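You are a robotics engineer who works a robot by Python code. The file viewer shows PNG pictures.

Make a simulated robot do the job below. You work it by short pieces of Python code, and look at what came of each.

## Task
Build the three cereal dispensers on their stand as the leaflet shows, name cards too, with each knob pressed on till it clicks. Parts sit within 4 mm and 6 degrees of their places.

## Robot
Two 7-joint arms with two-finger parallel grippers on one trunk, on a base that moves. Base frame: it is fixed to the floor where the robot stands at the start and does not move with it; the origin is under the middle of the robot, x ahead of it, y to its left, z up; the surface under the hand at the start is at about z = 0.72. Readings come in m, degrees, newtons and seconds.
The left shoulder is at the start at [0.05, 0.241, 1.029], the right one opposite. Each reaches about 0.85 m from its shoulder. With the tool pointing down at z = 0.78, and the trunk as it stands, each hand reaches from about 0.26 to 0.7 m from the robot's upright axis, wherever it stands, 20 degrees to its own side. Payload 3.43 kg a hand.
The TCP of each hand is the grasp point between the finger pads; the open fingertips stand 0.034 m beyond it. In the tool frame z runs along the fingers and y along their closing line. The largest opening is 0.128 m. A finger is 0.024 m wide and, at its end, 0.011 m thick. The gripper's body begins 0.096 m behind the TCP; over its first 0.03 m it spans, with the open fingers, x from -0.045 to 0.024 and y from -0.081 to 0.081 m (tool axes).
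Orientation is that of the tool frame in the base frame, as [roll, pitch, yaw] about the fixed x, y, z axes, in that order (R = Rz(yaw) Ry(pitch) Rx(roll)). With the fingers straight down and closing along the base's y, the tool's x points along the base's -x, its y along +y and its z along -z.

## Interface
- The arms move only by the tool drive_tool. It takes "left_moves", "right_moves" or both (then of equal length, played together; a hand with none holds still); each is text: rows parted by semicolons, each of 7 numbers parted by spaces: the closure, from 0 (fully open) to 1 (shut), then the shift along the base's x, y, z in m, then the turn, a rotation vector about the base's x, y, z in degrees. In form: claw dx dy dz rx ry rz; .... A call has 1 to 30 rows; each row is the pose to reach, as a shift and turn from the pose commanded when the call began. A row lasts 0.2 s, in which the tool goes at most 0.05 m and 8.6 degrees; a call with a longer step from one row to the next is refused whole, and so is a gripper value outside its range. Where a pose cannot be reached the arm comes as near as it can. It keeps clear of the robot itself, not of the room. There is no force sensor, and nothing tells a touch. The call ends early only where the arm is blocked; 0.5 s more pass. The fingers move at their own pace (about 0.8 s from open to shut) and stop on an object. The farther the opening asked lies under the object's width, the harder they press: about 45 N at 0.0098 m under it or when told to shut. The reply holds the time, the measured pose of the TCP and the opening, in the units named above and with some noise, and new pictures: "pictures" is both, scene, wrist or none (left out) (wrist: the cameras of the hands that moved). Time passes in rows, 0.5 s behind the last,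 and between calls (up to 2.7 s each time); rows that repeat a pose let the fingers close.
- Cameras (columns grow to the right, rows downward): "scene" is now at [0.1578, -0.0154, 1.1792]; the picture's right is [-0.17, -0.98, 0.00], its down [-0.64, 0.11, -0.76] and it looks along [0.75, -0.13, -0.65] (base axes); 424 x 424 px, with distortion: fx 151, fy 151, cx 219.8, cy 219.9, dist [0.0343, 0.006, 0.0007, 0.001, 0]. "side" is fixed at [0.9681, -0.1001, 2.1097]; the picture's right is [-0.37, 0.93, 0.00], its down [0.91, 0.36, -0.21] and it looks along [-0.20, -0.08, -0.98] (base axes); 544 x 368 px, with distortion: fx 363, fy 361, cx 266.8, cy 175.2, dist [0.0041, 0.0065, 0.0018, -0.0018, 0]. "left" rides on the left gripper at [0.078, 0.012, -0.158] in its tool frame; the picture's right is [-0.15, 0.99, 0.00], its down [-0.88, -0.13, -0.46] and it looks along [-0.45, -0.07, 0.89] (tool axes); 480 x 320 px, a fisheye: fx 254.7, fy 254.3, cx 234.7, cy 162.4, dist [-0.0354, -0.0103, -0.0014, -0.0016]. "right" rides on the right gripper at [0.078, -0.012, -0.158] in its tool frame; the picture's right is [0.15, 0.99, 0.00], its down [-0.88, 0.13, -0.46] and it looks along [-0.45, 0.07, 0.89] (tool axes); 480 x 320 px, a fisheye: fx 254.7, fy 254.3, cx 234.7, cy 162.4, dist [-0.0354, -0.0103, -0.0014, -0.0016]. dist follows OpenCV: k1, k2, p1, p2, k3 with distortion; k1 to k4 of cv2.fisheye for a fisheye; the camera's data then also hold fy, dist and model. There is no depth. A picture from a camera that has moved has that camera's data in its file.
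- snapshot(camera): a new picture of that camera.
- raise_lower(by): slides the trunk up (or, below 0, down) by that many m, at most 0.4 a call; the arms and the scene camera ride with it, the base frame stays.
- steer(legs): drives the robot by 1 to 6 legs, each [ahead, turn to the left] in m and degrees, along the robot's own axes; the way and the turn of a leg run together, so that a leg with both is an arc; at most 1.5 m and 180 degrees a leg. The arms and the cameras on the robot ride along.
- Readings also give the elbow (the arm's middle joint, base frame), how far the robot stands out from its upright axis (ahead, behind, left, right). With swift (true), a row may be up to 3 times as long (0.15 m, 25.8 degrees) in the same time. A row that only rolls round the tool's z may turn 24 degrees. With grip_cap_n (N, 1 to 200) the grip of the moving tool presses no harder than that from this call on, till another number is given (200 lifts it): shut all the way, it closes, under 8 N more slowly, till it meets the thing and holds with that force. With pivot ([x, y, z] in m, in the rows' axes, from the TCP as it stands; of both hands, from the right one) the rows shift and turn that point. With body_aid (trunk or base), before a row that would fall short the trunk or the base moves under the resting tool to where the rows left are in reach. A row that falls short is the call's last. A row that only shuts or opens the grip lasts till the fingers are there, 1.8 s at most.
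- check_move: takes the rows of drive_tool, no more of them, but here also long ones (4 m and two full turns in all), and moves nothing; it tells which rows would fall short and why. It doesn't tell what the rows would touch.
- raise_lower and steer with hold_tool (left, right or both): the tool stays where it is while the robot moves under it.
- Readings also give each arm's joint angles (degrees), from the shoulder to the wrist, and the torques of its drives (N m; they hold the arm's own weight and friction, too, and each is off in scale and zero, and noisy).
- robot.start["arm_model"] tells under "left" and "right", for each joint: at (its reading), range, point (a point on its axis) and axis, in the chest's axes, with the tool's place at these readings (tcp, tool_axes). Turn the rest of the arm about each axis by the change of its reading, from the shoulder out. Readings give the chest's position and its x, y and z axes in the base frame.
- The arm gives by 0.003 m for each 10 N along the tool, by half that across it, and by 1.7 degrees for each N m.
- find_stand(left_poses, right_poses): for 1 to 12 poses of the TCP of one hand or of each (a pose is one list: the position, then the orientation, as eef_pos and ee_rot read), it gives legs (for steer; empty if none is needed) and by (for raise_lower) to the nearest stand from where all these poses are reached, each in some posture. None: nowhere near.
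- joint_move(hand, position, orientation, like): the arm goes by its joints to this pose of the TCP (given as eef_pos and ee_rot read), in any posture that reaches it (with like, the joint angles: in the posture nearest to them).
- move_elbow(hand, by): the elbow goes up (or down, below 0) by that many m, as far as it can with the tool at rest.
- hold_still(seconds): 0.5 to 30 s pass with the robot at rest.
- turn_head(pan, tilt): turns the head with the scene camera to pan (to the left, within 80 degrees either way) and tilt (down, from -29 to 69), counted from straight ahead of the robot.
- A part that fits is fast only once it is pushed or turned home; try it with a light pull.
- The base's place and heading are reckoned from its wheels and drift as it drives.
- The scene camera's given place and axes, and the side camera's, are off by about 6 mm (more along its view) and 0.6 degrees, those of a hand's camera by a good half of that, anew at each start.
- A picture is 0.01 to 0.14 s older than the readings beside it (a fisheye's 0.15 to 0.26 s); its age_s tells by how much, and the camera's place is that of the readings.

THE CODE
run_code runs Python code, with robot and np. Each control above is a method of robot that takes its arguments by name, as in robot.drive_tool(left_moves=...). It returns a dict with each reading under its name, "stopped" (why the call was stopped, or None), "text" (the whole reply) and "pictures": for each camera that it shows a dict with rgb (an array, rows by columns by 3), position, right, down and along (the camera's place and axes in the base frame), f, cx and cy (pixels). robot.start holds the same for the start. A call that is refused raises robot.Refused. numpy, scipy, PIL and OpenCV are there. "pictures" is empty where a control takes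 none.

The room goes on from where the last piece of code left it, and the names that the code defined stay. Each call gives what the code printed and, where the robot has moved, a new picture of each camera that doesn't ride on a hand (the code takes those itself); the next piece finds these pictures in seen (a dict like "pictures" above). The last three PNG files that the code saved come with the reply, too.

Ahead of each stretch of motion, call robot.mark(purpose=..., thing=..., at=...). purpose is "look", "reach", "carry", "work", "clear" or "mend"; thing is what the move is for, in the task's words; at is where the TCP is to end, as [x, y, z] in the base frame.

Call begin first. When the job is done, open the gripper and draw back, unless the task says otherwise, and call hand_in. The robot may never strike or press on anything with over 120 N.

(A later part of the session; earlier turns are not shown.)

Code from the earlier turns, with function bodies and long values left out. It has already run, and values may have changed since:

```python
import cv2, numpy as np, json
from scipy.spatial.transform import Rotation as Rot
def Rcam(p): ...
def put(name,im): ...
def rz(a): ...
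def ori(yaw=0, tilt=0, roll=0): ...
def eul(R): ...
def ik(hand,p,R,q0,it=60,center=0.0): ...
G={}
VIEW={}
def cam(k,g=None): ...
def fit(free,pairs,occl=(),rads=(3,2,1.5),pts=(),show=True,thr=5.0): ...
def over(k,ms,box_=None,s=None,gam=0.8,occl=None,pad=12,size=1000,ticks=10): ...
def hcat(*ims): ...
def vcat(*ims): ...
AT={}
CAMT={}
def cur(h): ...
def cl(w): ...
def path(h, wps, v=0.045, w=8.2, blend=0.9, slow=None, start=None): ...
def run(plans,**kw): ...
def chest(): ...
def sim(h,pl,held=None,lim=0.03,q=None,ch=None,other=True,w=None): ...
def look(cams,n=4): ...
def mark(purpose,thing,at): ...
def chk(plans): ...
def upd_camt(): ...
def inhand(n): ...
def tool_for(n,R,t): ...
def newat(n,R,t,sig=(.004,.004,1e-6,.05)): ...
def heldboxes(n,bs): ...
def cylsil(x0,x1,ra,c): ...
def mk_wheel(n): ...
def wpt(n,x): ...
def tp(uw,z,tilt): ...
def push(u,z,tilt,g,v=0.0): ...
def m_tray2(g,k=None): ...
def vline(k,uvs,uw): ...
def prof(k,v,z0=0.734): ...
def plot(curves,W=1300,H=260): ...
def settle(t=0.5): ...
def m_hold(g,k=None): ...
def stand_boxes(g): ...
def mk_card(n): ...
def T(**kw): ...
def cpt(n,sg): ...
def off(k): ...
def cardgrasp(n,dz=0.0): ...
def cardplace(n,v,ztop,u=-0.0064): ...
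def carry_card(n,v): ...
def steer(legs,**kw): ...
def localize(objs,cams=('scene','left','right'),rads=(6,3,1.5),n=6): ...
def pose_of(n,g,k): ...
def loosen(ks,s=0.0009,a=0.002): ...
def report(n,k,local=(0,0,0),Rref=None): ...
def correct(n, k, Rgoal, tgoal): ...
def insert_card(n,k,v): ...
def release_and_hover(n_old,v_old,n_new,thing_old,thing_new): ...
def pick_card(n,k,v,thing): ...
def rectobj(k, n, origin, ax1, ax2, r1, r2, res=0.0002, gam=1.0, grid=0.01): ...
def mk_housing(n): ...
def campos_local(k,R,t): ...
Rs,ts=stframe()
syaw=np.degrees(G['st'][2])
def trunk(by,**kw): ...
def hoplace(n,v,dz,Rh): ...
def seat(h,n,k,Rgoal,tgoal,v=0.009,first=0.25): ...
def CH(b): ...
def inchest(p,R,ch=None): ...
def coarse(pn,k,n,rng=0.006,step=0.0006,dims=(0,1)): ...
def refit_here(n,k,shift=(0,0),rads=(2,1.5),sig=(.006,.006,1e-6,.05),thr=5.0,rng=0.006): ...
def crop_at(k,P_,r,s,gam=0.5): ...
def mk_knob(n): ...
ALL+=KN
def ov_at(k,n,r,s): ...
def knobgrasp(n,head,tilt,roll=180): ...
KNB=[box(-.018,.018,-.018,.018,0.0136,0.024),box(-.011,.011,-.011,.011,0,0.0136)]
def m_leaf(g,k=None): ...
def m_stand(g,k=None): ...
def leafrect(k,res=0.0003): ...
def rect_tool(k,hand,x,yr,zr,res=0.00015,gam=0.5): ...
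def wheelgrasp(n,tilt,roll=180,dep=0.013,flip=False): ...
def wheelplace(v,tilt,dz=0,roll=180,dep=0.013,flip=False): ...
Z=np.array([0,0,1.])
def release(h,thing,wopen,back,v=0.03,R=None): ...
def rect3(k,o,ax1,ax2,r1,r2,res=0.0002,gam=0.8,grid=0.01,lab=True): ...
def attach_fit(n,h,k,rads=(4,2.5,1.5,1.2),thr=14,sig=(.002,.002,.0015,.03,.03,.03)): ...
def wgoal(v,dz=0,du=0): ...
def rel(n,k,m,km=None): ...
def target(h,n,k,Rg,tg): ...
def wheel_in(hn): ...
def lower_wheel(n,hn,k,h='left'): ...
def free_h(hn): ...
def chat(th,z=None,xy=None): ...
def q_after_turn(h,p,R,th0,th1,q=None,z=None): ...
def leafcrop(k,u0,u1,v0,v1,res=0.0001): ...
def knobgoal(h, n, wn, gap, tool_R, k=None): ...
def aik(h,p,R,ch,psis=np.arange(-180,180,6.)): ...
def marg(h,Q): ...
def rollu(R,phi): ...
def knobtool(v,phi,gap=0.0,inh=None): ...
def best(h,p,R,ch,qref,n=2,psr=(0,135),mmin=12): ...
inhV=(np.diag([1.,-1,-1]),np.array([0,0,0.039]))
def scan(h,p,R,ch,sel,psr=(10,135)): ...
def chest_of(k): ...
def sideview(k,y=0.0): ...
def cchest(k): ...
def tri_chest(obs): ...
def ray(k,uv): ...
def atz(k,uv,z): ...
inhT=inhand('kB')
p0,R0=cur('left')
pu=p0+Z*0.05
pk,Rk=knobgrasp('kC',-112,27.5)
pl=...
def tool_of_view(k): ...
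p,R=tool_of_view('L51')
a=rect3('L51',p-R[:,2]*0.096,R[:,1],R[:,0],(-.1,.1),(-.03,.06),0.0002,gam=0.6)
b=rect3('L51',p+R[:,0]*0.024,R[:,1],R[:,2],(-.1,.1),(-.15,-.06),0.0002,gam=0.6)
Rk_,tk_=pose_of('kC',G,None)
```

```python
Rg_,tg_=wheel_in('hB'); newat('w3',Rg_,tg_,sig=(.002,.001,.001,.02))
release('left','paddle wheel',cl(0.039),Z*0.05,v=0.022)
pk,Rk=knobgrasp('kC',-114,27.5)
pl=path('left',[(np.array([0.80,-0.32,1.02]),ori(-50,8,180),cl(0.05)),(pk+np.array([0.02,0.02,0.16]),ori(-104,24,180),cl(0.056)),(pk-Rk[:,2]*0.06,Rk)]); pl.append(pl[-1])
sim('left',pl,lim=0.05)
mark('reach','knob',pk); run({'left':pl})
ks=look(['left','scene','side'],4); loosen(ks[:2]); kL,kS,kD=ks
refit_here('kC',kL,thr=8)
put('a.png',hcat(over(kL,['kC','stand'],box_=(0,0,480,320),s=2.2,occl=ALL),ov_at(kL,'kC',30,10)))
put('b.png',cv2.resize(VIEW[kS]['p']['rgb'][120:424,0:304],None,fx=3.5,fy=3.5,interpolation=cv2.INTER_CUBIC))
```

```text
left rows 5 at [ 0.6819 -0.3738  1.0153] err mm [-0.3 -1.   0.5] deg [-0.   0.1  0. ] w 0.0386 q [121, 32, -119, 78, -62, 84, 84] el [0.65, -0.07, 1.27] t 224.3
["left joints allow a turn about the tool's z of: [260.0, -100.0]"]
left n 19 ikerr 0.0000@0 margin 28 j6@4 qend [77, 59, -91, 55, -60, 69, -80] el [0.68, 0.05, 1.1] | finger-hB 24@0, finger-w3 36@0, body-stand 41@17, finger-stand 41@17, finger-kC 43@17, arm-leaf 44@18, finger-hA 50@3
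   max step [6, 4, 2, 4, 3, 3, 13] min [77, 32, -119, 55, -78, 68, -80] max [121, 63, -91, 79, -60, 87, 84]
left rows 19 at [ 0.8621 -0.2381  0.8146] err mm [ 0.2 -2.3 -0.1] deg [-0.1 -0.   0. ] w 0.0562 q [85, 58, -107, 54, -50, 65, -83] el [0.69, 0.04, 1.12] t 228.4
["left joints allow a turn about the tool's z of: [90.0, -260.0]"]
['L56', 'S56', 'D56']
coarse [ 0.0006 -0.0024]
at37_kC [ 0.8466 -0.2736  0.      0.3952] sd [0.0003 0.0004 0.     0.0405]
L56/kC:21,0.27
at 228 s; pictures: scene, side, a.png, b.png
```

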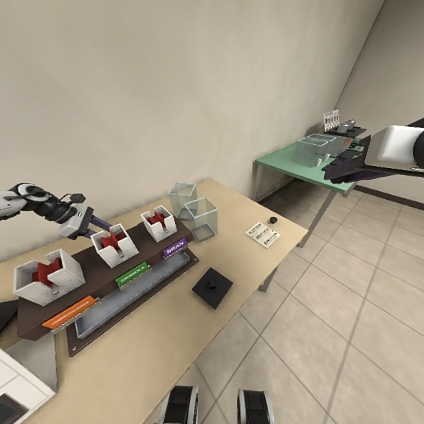

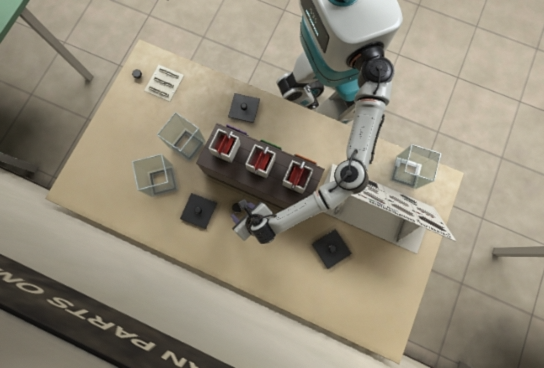

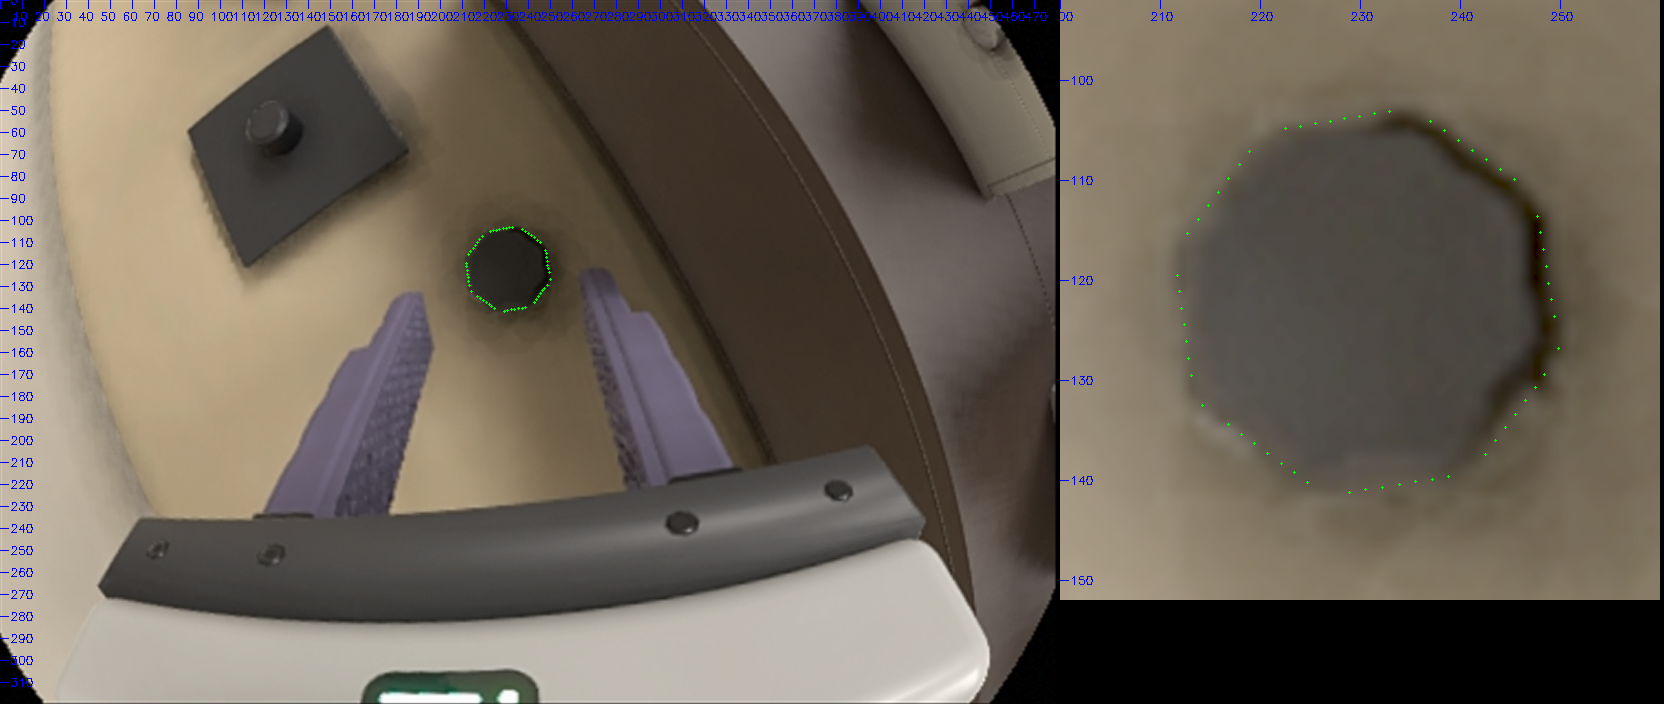

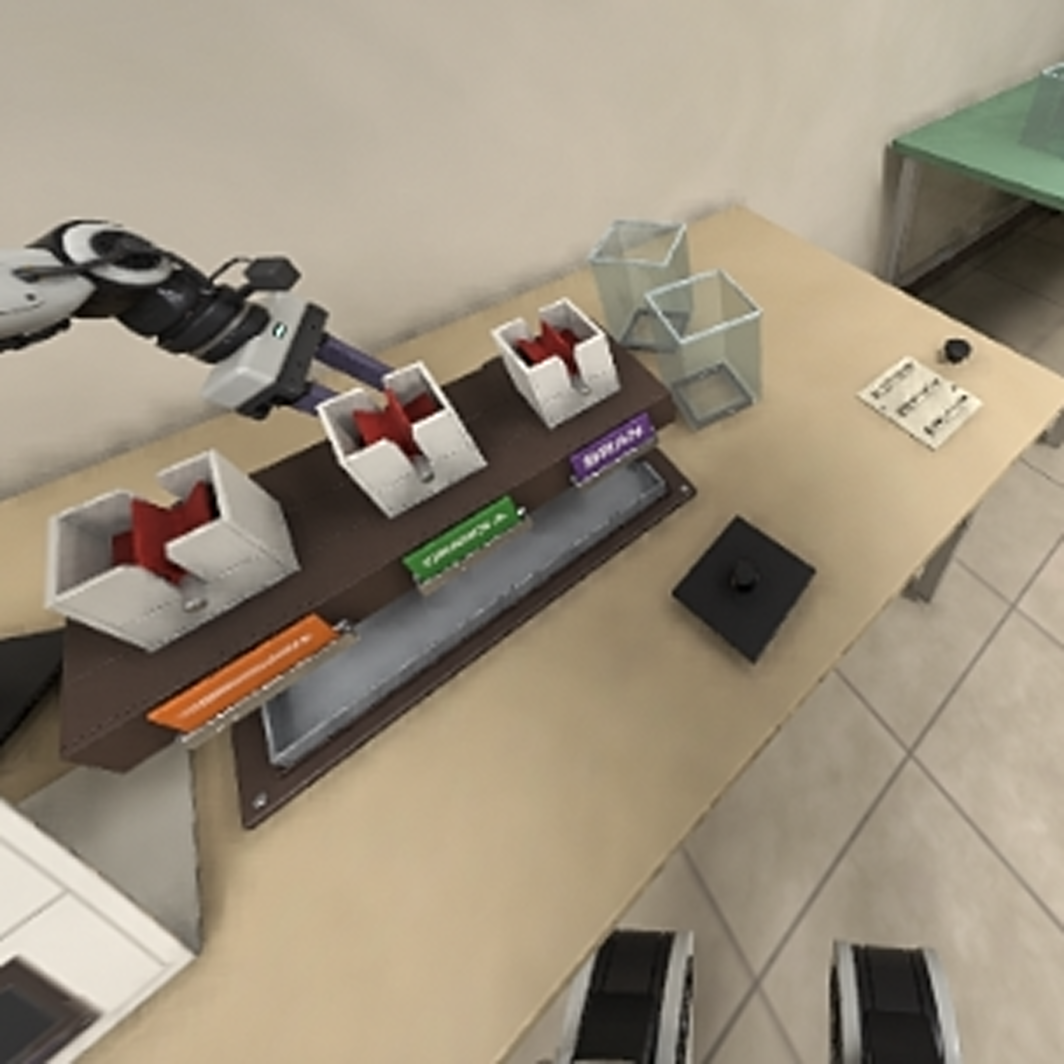

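```python
do,dR=off(kL); print(do)
pk,Rk=knobgrasp('kC',-113,27.5); pk=pk+do; Rk=dR@Rk
pl=path('left',[(pk,Rk,cl(0.05),0.02)],blend=0.6)
sim('left',pl,lim=0.04)
pl.append((pk,Rk,1.0))
mark('reach','knob',pk); r=run({'left':pl},grip_cap_n=40)
ks=look(['left'],4); loosen(ks); k=ks[0]
attach_fit('kC','left',k,rads=(3,2,1.5),thr=8,sig=(.0015,.0003,.0008,.003,.003,.05)); print(inhand('kC'))
put('a.png',hcat(over(k,['kC','stand'],box_=(0,0,480,320),s=2.2,occl=ALL),ov_at(k,'kC',35,9)))
```

```text
[-0.001   0.0024 -0.0008]
left n 5 ikerr 0.0000@0 margin 45 j3@3 qend [75, 53, -101, 50, -53, 61, -82] el [0.68, 0.02, 1.08] | finger-table 4@4, finger-kC 5@4, body-stand 17@4, arm-leaf 24@4, finger-stand 33@4, arm-hC 33@4
   max step [3, 2, 1, 1, 1, 2, 0] min [75, 53, -107, 50, -53, 61, -83] max [85, 58, -101, 54, -50, 65, -82]
left rows 6 at [ 0.8499 -0.262   0.7613] err mm [-0.1 -1.2  0.6] deg [-0.1 -0.3  0.1] w 0.0384 q [78, 53, -106, 51, -49, 59, -83] el [0.68, 0.02, 1.09] t 230.8
["left joints allow a turn about the tool's z of: [90.0, -270.0]"]
['L57']
in38_kC [-0.0024  0.     -0.0002  0.0001  0.0002  0.0234] sd [0.0004 0.0003 0.0008 0.003  0.003  0.0364]
L57/kC:7,0.37
(array([[-0.6204, -0.6372,  0.4574],
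       [-0.712 ,  0.7021,  0.0124],
       [-0.329 , -0.3179, -0.8892]]), array([-0.0084,  0.    ,  0.0412]))
at 231 s; pictures: scene, side, a.png
```

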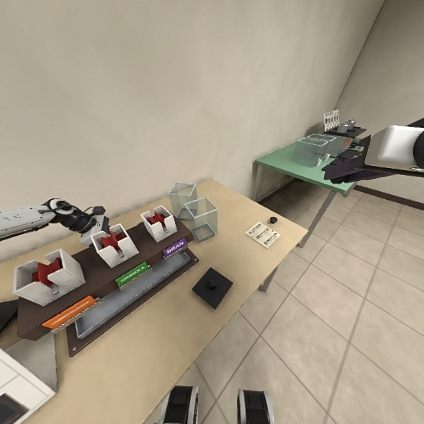

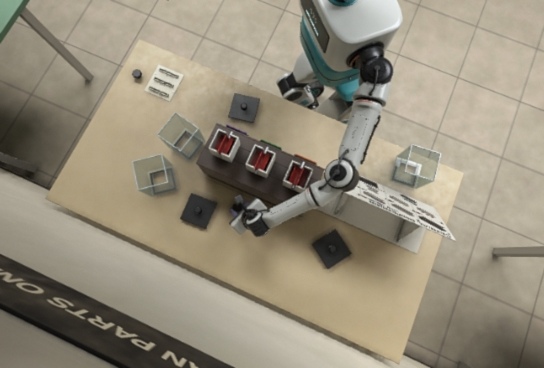

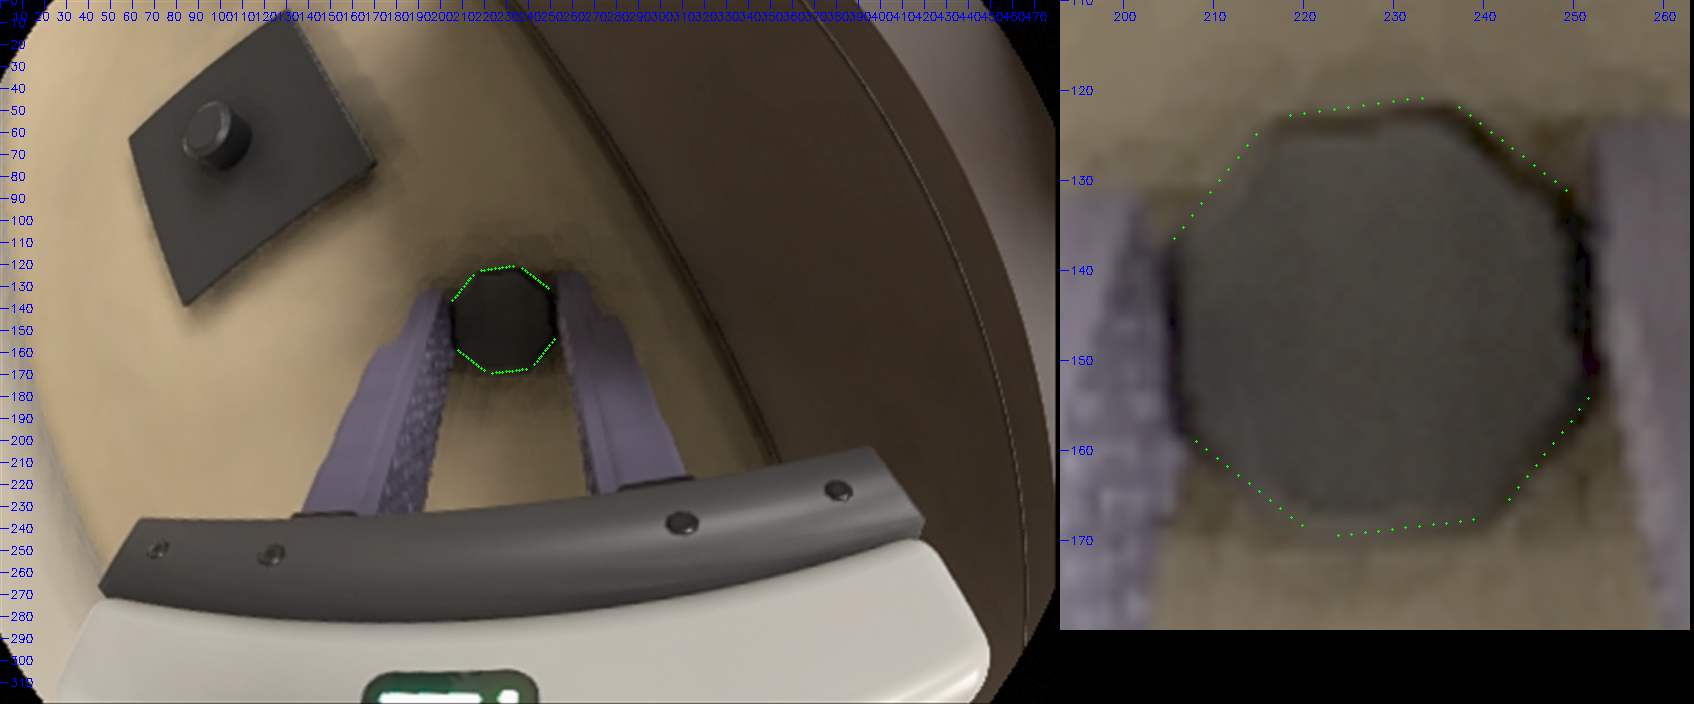

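```python
p0,R0=cur('left'); cp,cR=chest(); th0=np.degrees(np.arctan2(cR[1,0],cR[0,0])); print(cp,th0)
P1=np.array([0.715,-0.20,1.115]); R1=ori(-8,40,0)
pl=path('left',[(p0+np.array([0.008,0.012,0.06]),R0),(np.array([0.85,-0.24,1.0]),ori(-135,15,180)),(P1,R1)])
q=sim('left',pl,held=heldboxes('kC',KNB),w=0.038,lim=0.05); chk({'left':pl}); plL=pl
for th in np.linspace(th0,-2,6):
    c,Rc=chat(th); q,err=ik('left',Rc.T@(P1-c),Rc.T@R1,q,30,0.0); print(round(th),q.round().astype(int).tolist(),round(err,4))
chZ=chat(-2,0.98,(cp[0]-0.15,cp[1]+0.005))
def ride(p,R,c0,c1): 
    Rr=c1[1]@c0[1].T; return c1[0]+Rr@(p-c0[0]),Rr@R
pL,RL=ride(P1,R1,chat(-2),chZ); pR,RR=ride(*cur('right'),chest(),chZ); print(pL,pR,eul(RR))
def knob_pre(h,n,wn,gap,phi=0):
    Rk_,tk_=knobgoal(h,n,wn,gap,rollu(ori(syaw,62.5,0),phi)); return tool_for(n,Rk_,tk_)
pk,Rk=knob_pre('left','kC','w1',0.012)
pl=path('left',[(pk-Rs[:,0]*0.025+Z*0.01,Rk),(pk,Rk,None,0.02)],start=(pL,RL)); sim('left',pl,held=heldboxes('kC',KNB),w=0.038,q=q,ch=chZ,other=False,lim=0.04)
pk,Rk=knob_pre('right','kB','w3',0.012,10)
pl=path('right',[(pk-Rs[:,0]*0.025+Z*0.01,Rk),(pk,Rk,None,0.02)],start=(pR,RR)); sim('right',pl,held=heldboxes('kB',KNB),w=0.038,ch=chZ,other=False,lim=0.04)
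```

```text
[ 0.1622 -0.1253  1.1378] -47.44848358600707
left n 18 ikerr 0.0000@17 margin 9 j6@17 qend [130, 65, -100, 127, -101, 106, -87] el [0.65, 0.1, 1.23] | held-table 8@0, finger-table 13@0, body-stand 18@0, arm-leaf 33@0, finger-stand 39@0, arm-hC 41@0, held-stand 49@0
   max step [5, 2, 1, 9, 4, 7, 2] min [78, 53, -106, 51, -101, 59, -87] max [130, 65, -100, 127, -49, 106, -79]
check: every row is in reach
-47 [130, 65, -100, 127, -101, 106, -87] 0.0
-38 [127, 52, -100, 120, -102, 99, -88] 0.0
-29 [123, 40, -99, 112, -102, 93, -90] 0.0
-20 [121, 28, -98, 103, -102, 88, -94] 0.0002
-11 [119, 17, -96, 94, -102, 84, -99] 0.0002
-2 [117, 5, -94, 84, -101, 80, -105] 0.0001
[ 0.565  -0.195   0.9572] [ 0.5205 -0.4286  0.9564] [169.4, 51.2, 164.32]
left n 7 ikerr 0.0000@6 margin 30 j4@4 qend [119, 20, -108, 113, -132, 79, -77] el [0.34, 0.2, 1.12] | held-w1 12@6, held-cO 14@6, held-stand 15@6, finger-w1 23@6, finger-cO 25@6, finger-stand 25@6, held-hC 34@6, finger-hC 38@6, held-cG 39@0
   max step [1, 5, 4, 11, 9, 1, 10] min [117, 5, -108, 84, -132, 79, -105] max [120, 20, -94, 114, -101, 80, -77]
right n 6 ikerr 0.0000@3 margin 16 j4@3 qend [104, 62, -94, 126, -138, 64, -97] el [0.2, -0.63, 1.02] | held-w3 12@5, held-cP 19@5, held-stand 19@5, finger-cP 20@5, finger-stand 21@5, finger-w3 23@5, held-hB 34@5, finger-hB 39@5
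   max step [4, 3, 1, 2, 9, 3, 6] min [104, 62, -95, 126, -138, 64, -112] max [116, 70, -93, 129, -114, 74, -97]
at 231 s; pictures: scene, side
```

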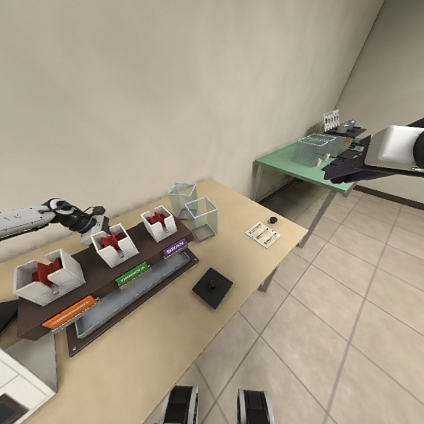

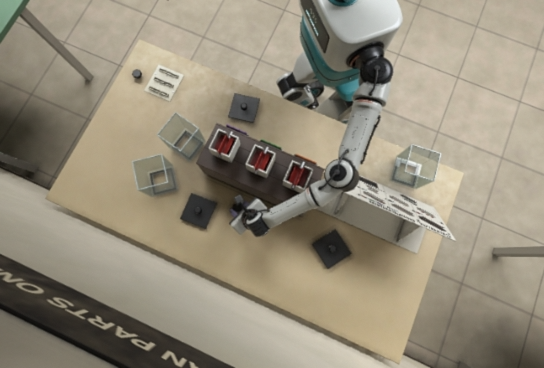

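```python
P1=np.array([0.712,-0.205,1.108]); R1=ori(-25,35,0)
pl=path('left',[(p0+np.array([0.008,0.012,0.06]),R0),(np.array([0.85,-0.245,1.0]),ori(-140,12,180)),(P1,R1)])
q=sim('left',pl,held=heldboxes('kC',KNB),w=0.038,lim=0.05)
pgoal=knob_pre('left','kC','w1',-0.0135)[0]
mark('carry','knob',pgoal); run({'left':pl})
steer([[0,45.3]],hold_tool='left')
steer([[-0.15,0]])
o=localize(['stand','hA','hB','hC','lA'],cams=('scene','left','right'))
kS,kL,kR=o
put('a.png',over(kS,['stand','hA','hB','hC','lA'],box_=(100,150,340,330),s=4.5,occl=ALL))
put('b.png',hcat(*[over(k,['stand','hA','hB','hC','lA'],box_=(0,0,480,320),s=1.7,occl=ALL) for k in(kL,kR)]))
print(chest(),cur('left')[0],cur('right')[0])
```

```text
left n 18 ikerr 0.0000@17 margin 16 j6@17 qend [126, 73, -94, 127, -97, 99, -108] el [0.65, 0.13, 1.2] | held-table 8@0, finger-table 13@0, body-stand 18@0, arm-leaf 33@0, finger-stand 39@0, arm-hC 42@0, held-stand 49@0
   max step [6, 3, 1, 9, 4, 8, 3] min [78, 52, -106, 51, -97, 59, -108] max [126, 73, -94, 127, -49, 99, -79]
left rows 18 at [ 0.712  -0.2051  1.1077] err mm [-0.  -0.1 -0.3] deg [-0.1  0.1  0.1] w 0.0384 q [136, 72, -105, 126, -96, 96, -107] el [0.64, 0.14, 1.21] t 234.7
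["left joints allow a turn about the tool's z of: [60.0, -280.0]"]
left [0.7162, -0.2088, 1.1077] [180.0, 34.7, 154.7] w 0.0384 q [118.2, 9.6, -96.6, 83.5, -89.9, 69.9, -125.5] el [0.5008, 0.1346, 1.2847]
right [0.6715, -0.4362, 1.1147] [169.5, 50.9, 163.7] w 0.0384 q [116.3, 70.1, -93.5, 126.2, -114.1, 73.7, -111.4] el [0.3048, -0.6589, 1.1928]
base [0.1645, -0.1247, -2.8] chest [0.1651, -0.1249, 1.1385] t 241.8 head [2.0, 41.9]
left [0.567, -0.1999, 1.1088] [180.0, 34.9, 154.8] w 0.0384 q [118.2, 9.6, -96.6, 83.4, -89.9, 69.9, -125.5] el [0.3511, 0.1413, 1.2855]
right [0.5208, -0.4266, 1.1144] [169.5, 51.0, 164.1] w 0.0384 q [116.3, 70.0, -93.5, 126.2, -114.1, 73.7, -111.5] el [0.1548, -0.6509, 1.1941]
base [0.0129, -0.1158, -2.0] chest [0.0157, -0.1175, 1.1394] t 243.5 head [2.0, 41.9]
['S58', 'L58', 'R58']
e8 [ 0.0008 -0.0008  0.0004] sd [0.0004 0.0004 0.0014]
S58/stand:65,0.11 S58/hA:19,0.15 S58/hB:20,0.12 S58/hC:19,0.22 S58/lA:34,0.16 L58/stand:84,0.11 L58/hA:56,0.16 L58/hB:47,0.15 L58/hC:66,0.17 L58/lA:30,0.17 R58/stand:46,0.13 R58/hA:52,0.25 R58/hB:58,0.31 R58/hC:38,0.51
(array([ 0.0165, -0.1186,  1.1394]), array([[ 0.9992,  0.0404, -0.0002],
       [-0.0404,  0.9992, -0.    ],
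       [ 0.0002,  0.    ,  1.    ]])) [ 0.5678 -0.2008  1.1088] [ 0.5217 -0.4275  1.1144]
at 243 s; pictures: scene, side, a.png, b.png
```

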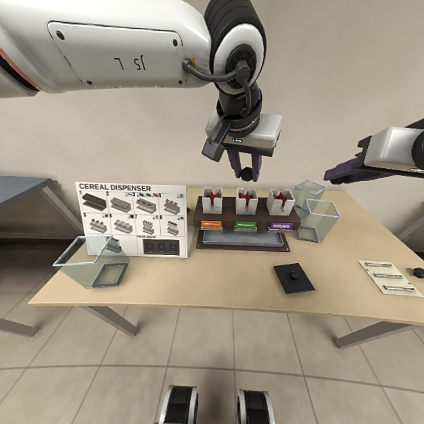

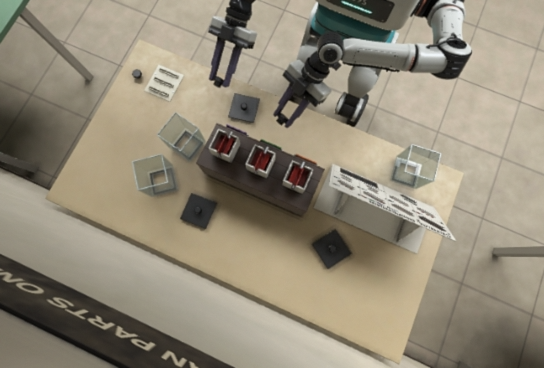

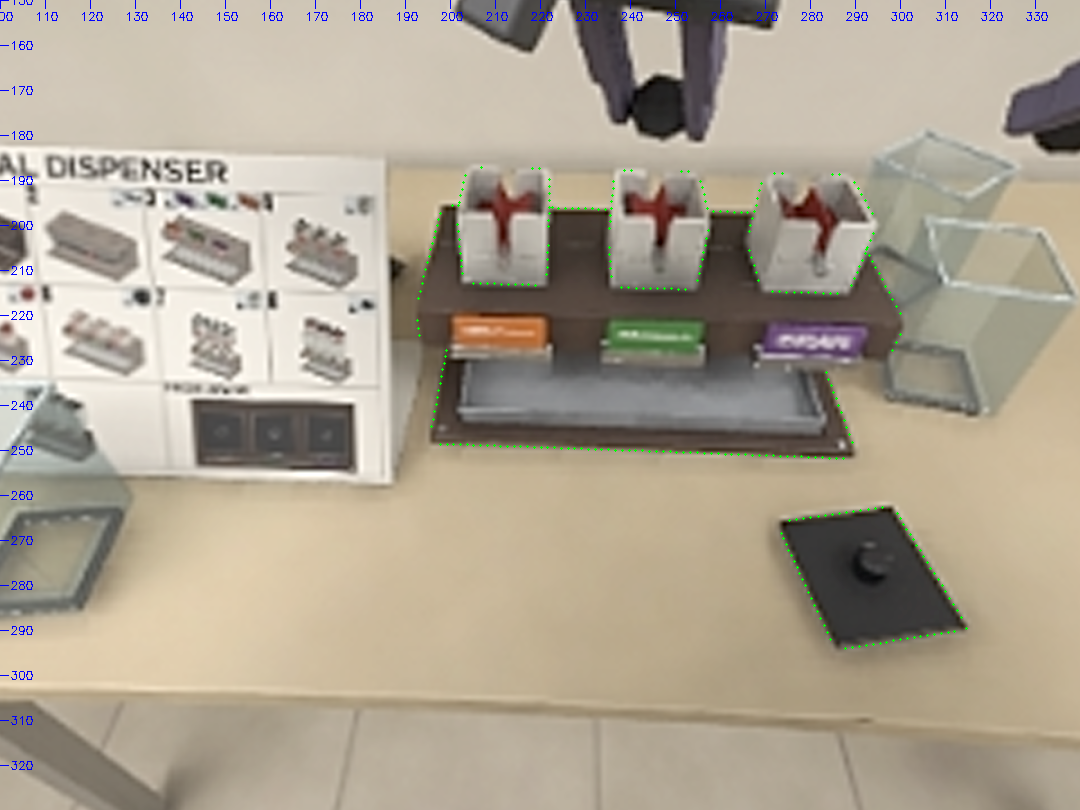

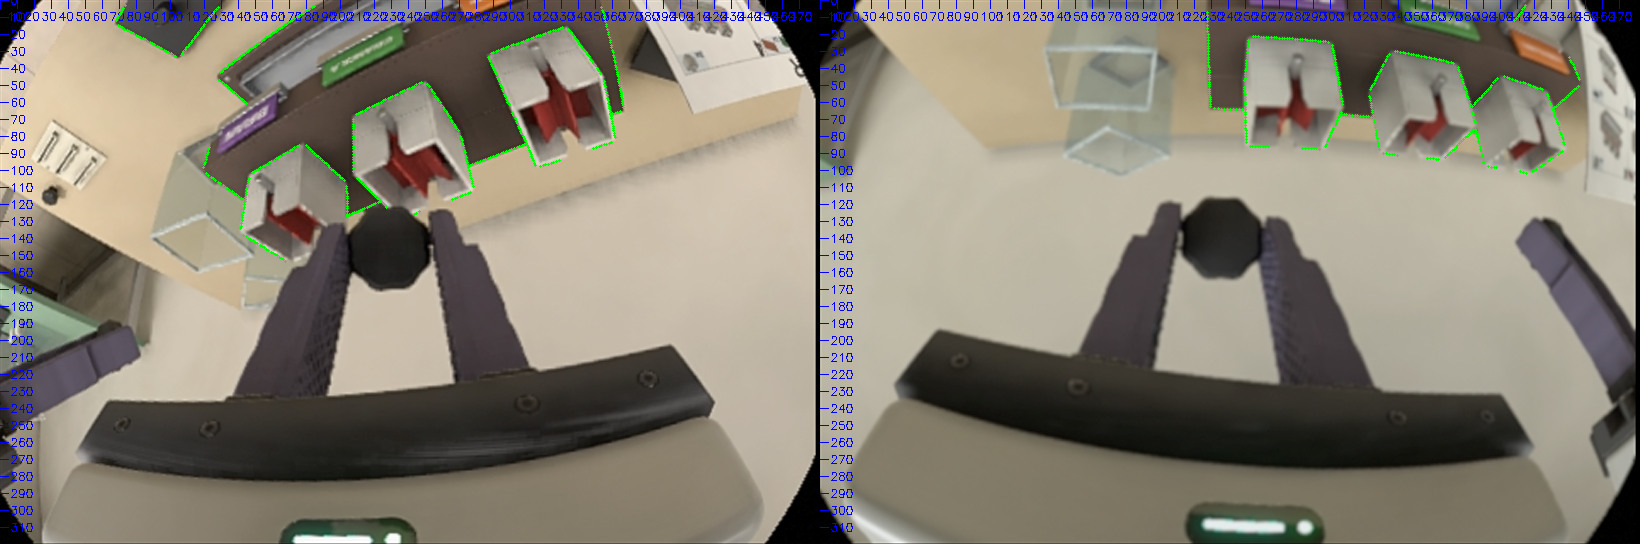

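```python
cp,cR=chest(); dz=-0.155
for h,n in(('left','kC'),('right','kB')):
    p,R=cur(h); sim(h,[(p+Z*dz,R,1.0)]*4,held=heldboxes(n,KNB),w=0.038,ch=(cp+Z*dz,cR),other=False,lim=0.06)
mark('carry','knob',knob_pre('right','kB','w3',-0.0135,10)[0])
trunk(dz)
for h,n,wn,phi in(('left','kC','w1',0),('right','kB','w3',8)):
    pk,Rk=knob_pre(h,n,wn,0.012,phi); p,R=cur(h)
    pl=path(h,[(pk-Rs[:,0]*0.022+Z*0.012,Rk),(pk,Rk,None,0.02)]); sim(h,pl,held=heldboxes(n,KNB),w=0.038,lim=0.04); globals()['pl_'+h]=pl
chk({'left':pl_left,'right':pl_right})
```

```text
left n 4 ikerr 0.0000@0 margin 33 j2@3 qend [117, 10, -96, 83, -91, 71, -126] el [0.35, 0.14, 1.13] | held-w2 34@0, held-cG 35@0, held-stand 38@0, finger-w2 43@0, finger-cG 45@0, finger-stand 45@0, finger-hA 45@0, held-hA 48@0, finger-cO 59@0
   max step [0, 0, 0, 0, 0, 0, 0] min [117, 10, -97, 83, -91, 70, -126] max [118, 10, -96, 83, -90, 71, -126]
right n 4 ikerr 0.0000@0 margin 17 j4@3 qend [114, 70, -91, 127, -114, 74, -112] el [0.16, -0.65, 1.04] | 
   max step [0, 0, 1, 0, 0, 0, 0] min [114, 70, -94, 126, -114, 74, -112] max [116, 70, -91, 127, -114, 74, -112]
left [0.5658, -0.1992, 0.9531] [180.0, 34.9, 154.8] w 0.0384 q [118.0, 9.6, -96.7, 83.6, -90.2, 69.9, -125.3] el [0.3478, 0.1441, 1.1282]
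right [0.522, -0.4268, 0.9594] [169.5, 51.0, 164.1] w 0.0384 q [115.9, 70.1, -93.4, 126.3, -114.4, 73.6, -111.3] el [0.1555, -0.6499, 1.0413]
base [0.0193, -0.1154, -2.4] chest [0.0145, -0.1178, 0.9865] t 246.0 head [2.0, 41.9]
left n 9 ikerr 0.0000@8 margin 29 j4@5 qend [120, 19, -111, 113, -132, 78, -74] el [0.34, 0.19, 1.13] | held-w1 12@8, held-cO 14@8, held-stand 15@8, finger-w1 23@8, finger-cO 25@8, finger-stand 25@8, held-hC 34@8, held-cG 35@1, held-w2 37@0, finger-hC 38@8
   max step [2, 3, 3, 8, 8, 4, 11] min [118, 10, -111, 84, -132, 69, -125] max [123, 19, -97, 115, -90, 79, -74]
right n 6 ikerr 0.0000@4 margin 16 j4@3 qend [104, 62, -95, 127, -139, 65, -97] el [0.2, -0.63, 1.02] | held-w3 12@5, held-cP 19@5, held-stand 20@5, finger-cP 21@5, finger-stand 22@5, finger-w3 23@5, held-hB 34@5, finger-hB 39@5
   max step [4, 3, 1, 2, 9, 3, 5] min [104, 62, -95, 126, -139, 65, -111] max [116, 70, -93, 129, -114, 74, -97]
check: every row is in reach
at 246 s; pictures: scene, side
```

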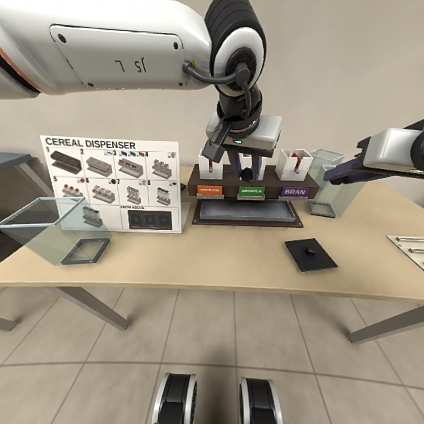

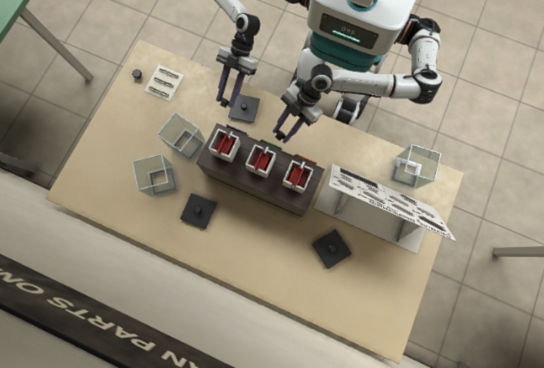

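```python
o=localize(['stand','hA','hB','hC'],cams=('scene','left','right'),n=8); kS,kL,kR=o
put('a.png',cv2.resize(VIEW[kL]['p']['rgb'],None,fx=3,fy=3,interpolation=cv2.INTER_CUBIC))
put('b.png',cv2.resize(VIEW[kR]['p']['rgb'],None,fx=3,fy=3,interpolation=cv2.INTER_CUBIC))
```

```text
['S59', 'L59', 'R59']
e8 [0.0002 0.0001 0.0032] sd [0.0004 0.0004 0.0014]
S59/stand:71,0.11 S59/hA:6,0.09 S59/hB:26,0.15 S59/hC:9,0.12 L59/stand:144,0.16 L59/hA:16,0.23 L59/hB:26,0.23 L59/hC:96,0.26 R59/stand:93,0.28 R59/hA:59,0.18 R59/hB:47,0.26 R59/hC:18,0.40
at 246 s; pictures: a.png, b.png
```

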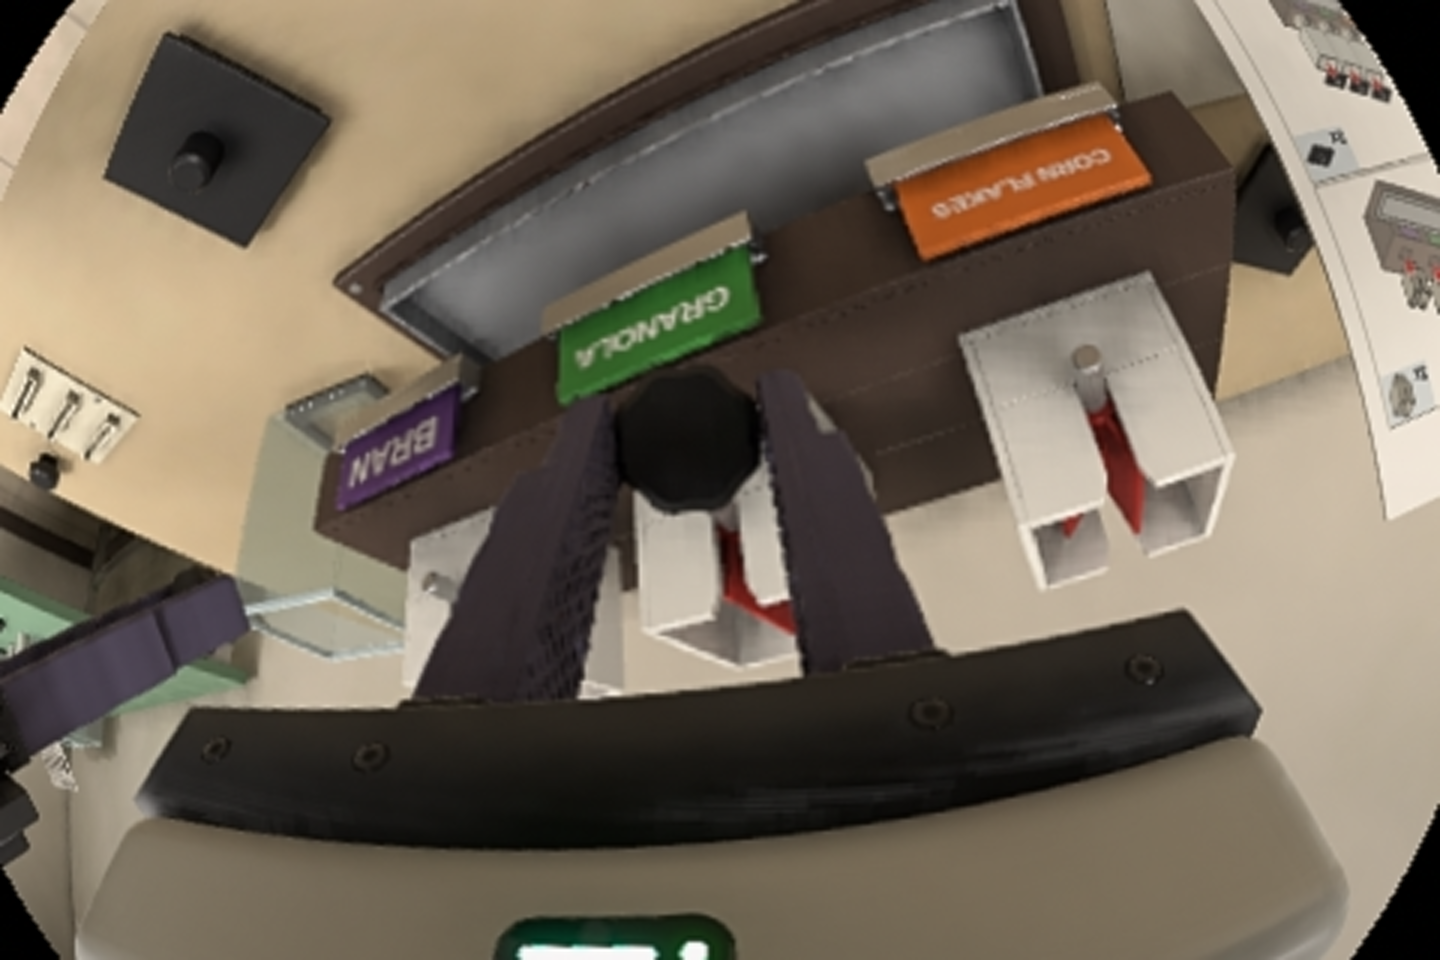

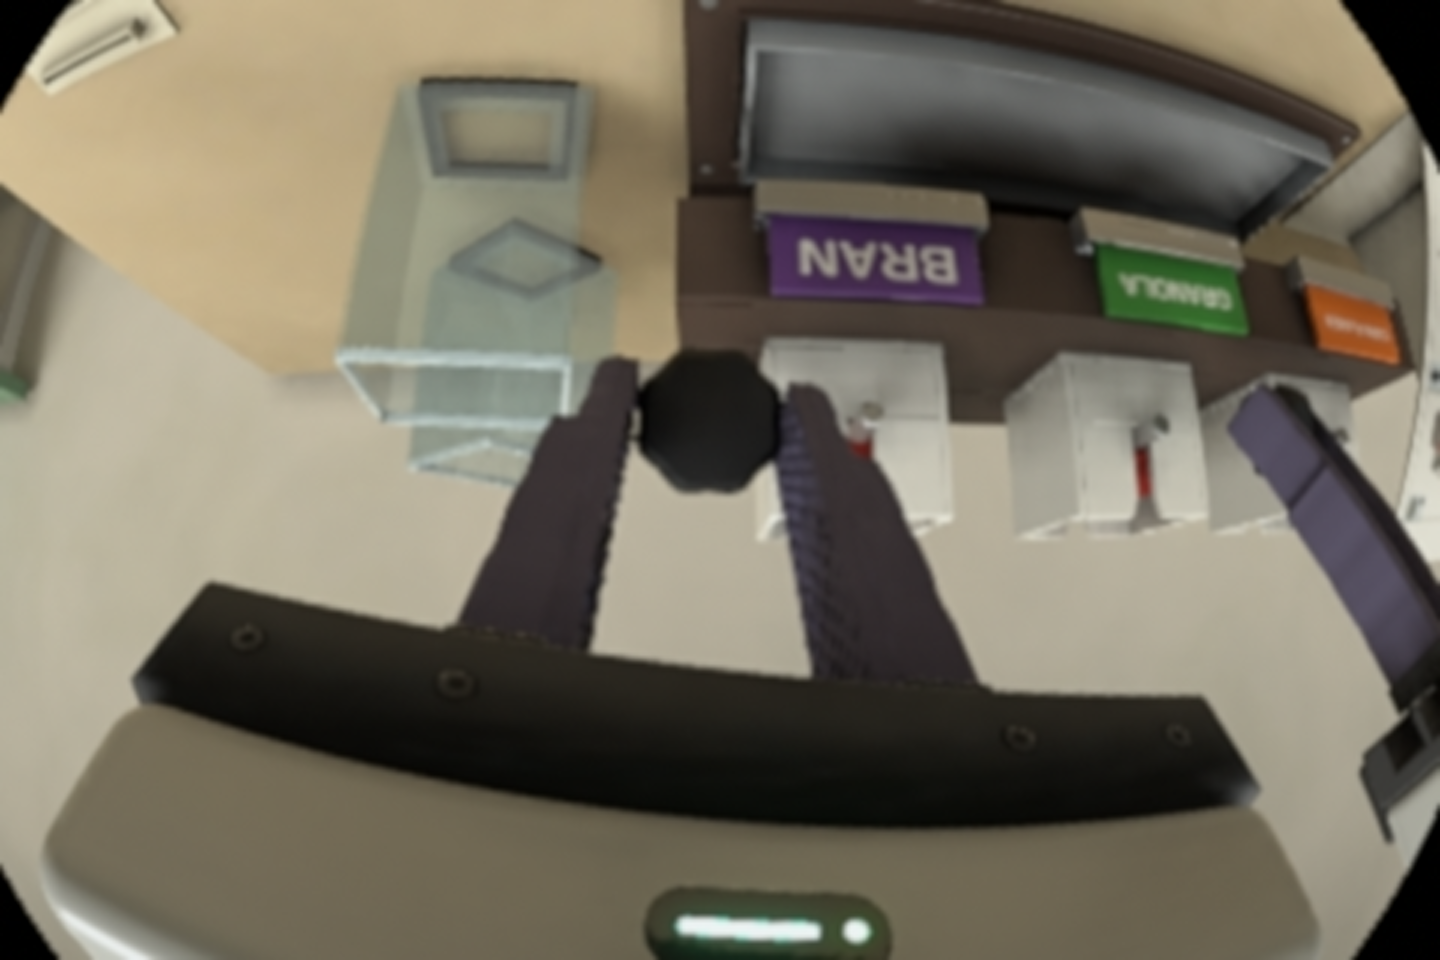

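```python
def hframe(hn,k=None):
    Rh,th_=pose_of(hn,G,k); yaw=(np.degrees(np.arctan2(Rh[1,0],Rh[0,0]))-syaw+45)%90-45
    return Rs@rz(yaw),np.array([th_[0],th_[1],0.9187])
def tipview(k,hn,d=0.0595,r=0.014,res=0.0001):
    R_,t_=hframe(hn); return rect3(k,t_-R_[:,0]*d,-R_[:,1],Z,(-r,r),(-r,r),res,gam=1.2,grid=0.005)
def faceview(k,hn):
    R_,t_=hframe(hn); return rect3(k,t_-R_[:,0]*0.0378,-R_[:,1],Z,(-.046,.046),(-.046,.046),0.0002,gam=1.2,grid=0.01)
put('a.png',vcat(hcat(tipview('L59','hC'),tipview('L58','hC'),tipview('R59','hC'),tipview('R59','hA'),tipview('L58','hA')),hcat(tipview('R58','hA'),tipview('R59','hB'),tipview('R58','hB'),tipview('L59','hB'),tipview('L58','hB'))))
put('b.png',hcat(faceview('L59','hC'),faceview('R59','hA'),faceview('R59','hB')))
```

```text
at 246 s; pictures: a.png, b.png
```

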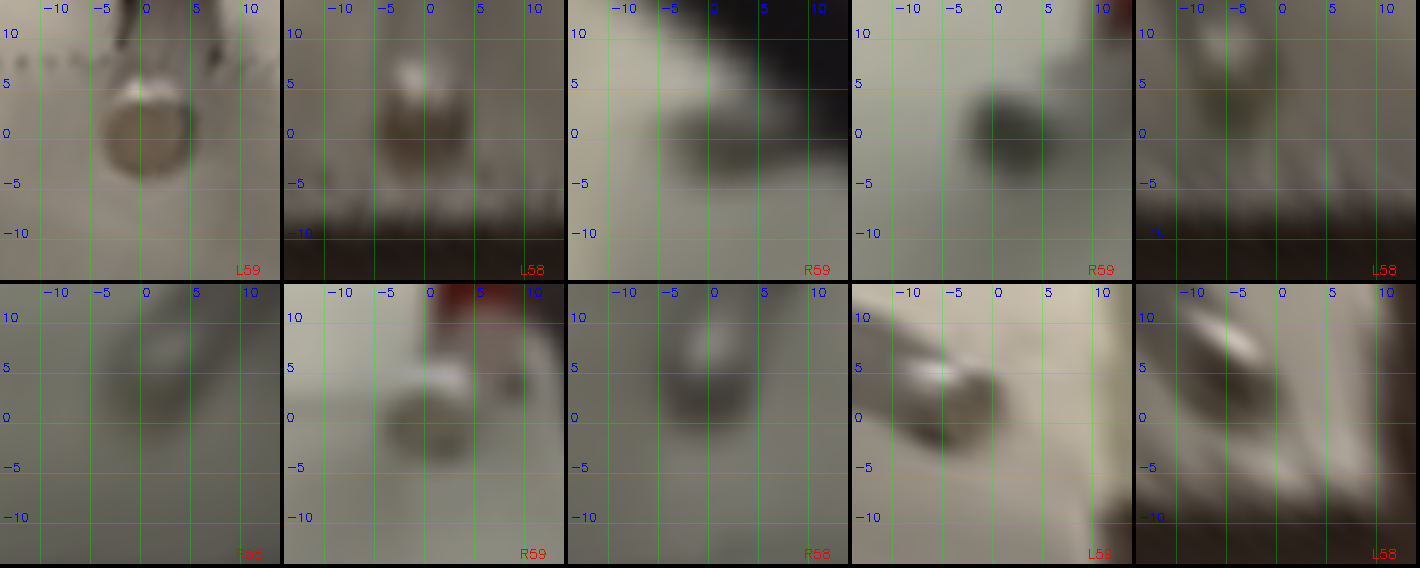

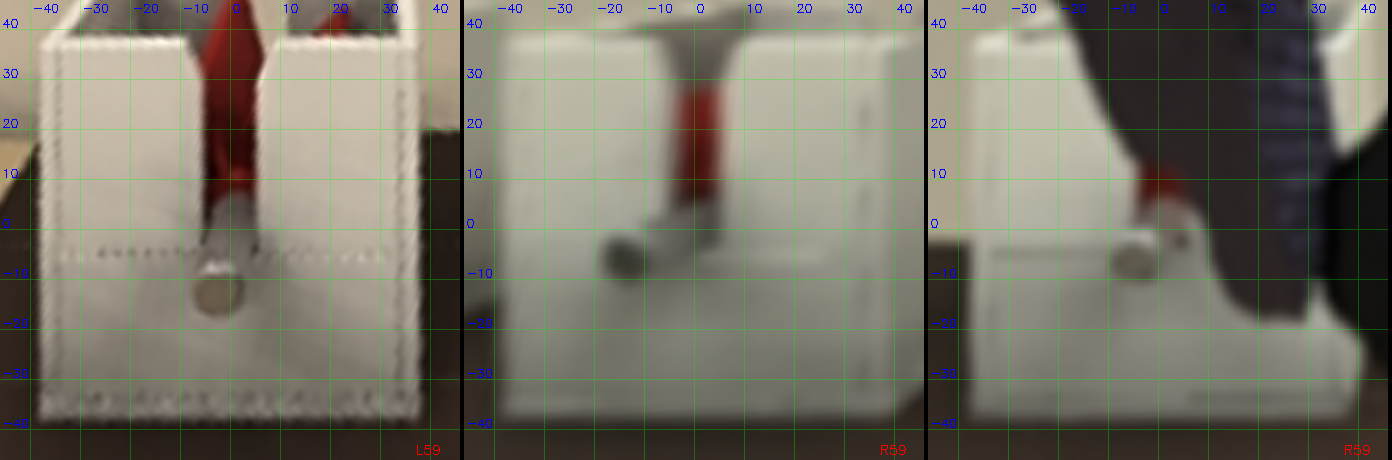

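```python
pls={}
for h,n,wn,phi in(('left','kC','w1',0),('right','kB','w3',8)):
    pk,Rk=knob_pre(h,n,wn,0.012,phi); p,R=cur(h)
    pl=path(h,[(pk-Rs[:,0]*0.022+Z*0.008,Rk),(pk,Rk,None,0.014)]); pl.append(pl[-1]); pls[h]=pl; print(len(pl))
mark('carry','knob',knob_pre('right','kB','w3',-0.0135,8)[0]); run(pls)
ks=look(['left','right','scene'],8); loosen(ks); kL,kR,kS=ks
pairs=[(k,m) for k in ks for m in('stand','hA','hB','hC')]
E=fit(['v_'+k for k in ks],pairs,occl=ALL,rads=(3,2,1.2),thr=8)
print(off(kL)[0],off(kR)[0])
put('a.png',hcat(over(kL,['kC','hC'],s=6,occl=ALL),over(kR,['kB','hB'],s=6,occl=ALL)))
put('b.png',hcat(*[cv2.resize(VIEW[k]['p']['rgb'],None,fx=1.8,fy=1.8,interpolation=cv2.INTER_CUBIC) for k in(kL,kR)]))
```

```text
10
7
left rows 10 at [ 0.5815 -0.0984  0.9307] err mm [0.6 0.  0.6] deg [-0.2  0.1 -0.2] w 0.0384 q [121, 19, -112, 113, -132, 77, -74] el [0.34, 0.19, 1.13] t 248.1
right rows 10 at [ 0.5704 -0.3686  0.9311] err mm [ 0.1 -0.2  1.2] deg [ 0.1 -0.1 -0.2] w 0.0384 q [105, 62, -96, 127, -139, 65, -97] el [0.2, -0.63, 1.03] t 248.1
["left joints allow a turn about the tool's z of: [120.0, -280.0]", "right joints allow a turn about the tool's z of: [320.0, -100.0]"]
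['L60', 'R60', 'S60']
L60/stand:70,0.31 L60/hA:58,0.15 L60/hB:45,0.36 L60/hC:47,0.23 R60/stand:63,0.12 R60/hA:60,0.26 R60/hB:47,0.48 R60/hC:43,0.49 S60/stand:41,0.07 S60/hA:15,0.12 S60/hB:14,0.12
[ 0.0017  0.0005 -0.0019] [ 0.0018  0.0011 -0.0015]
at 248 s; pictures: scene, side, a.png, b.png
```

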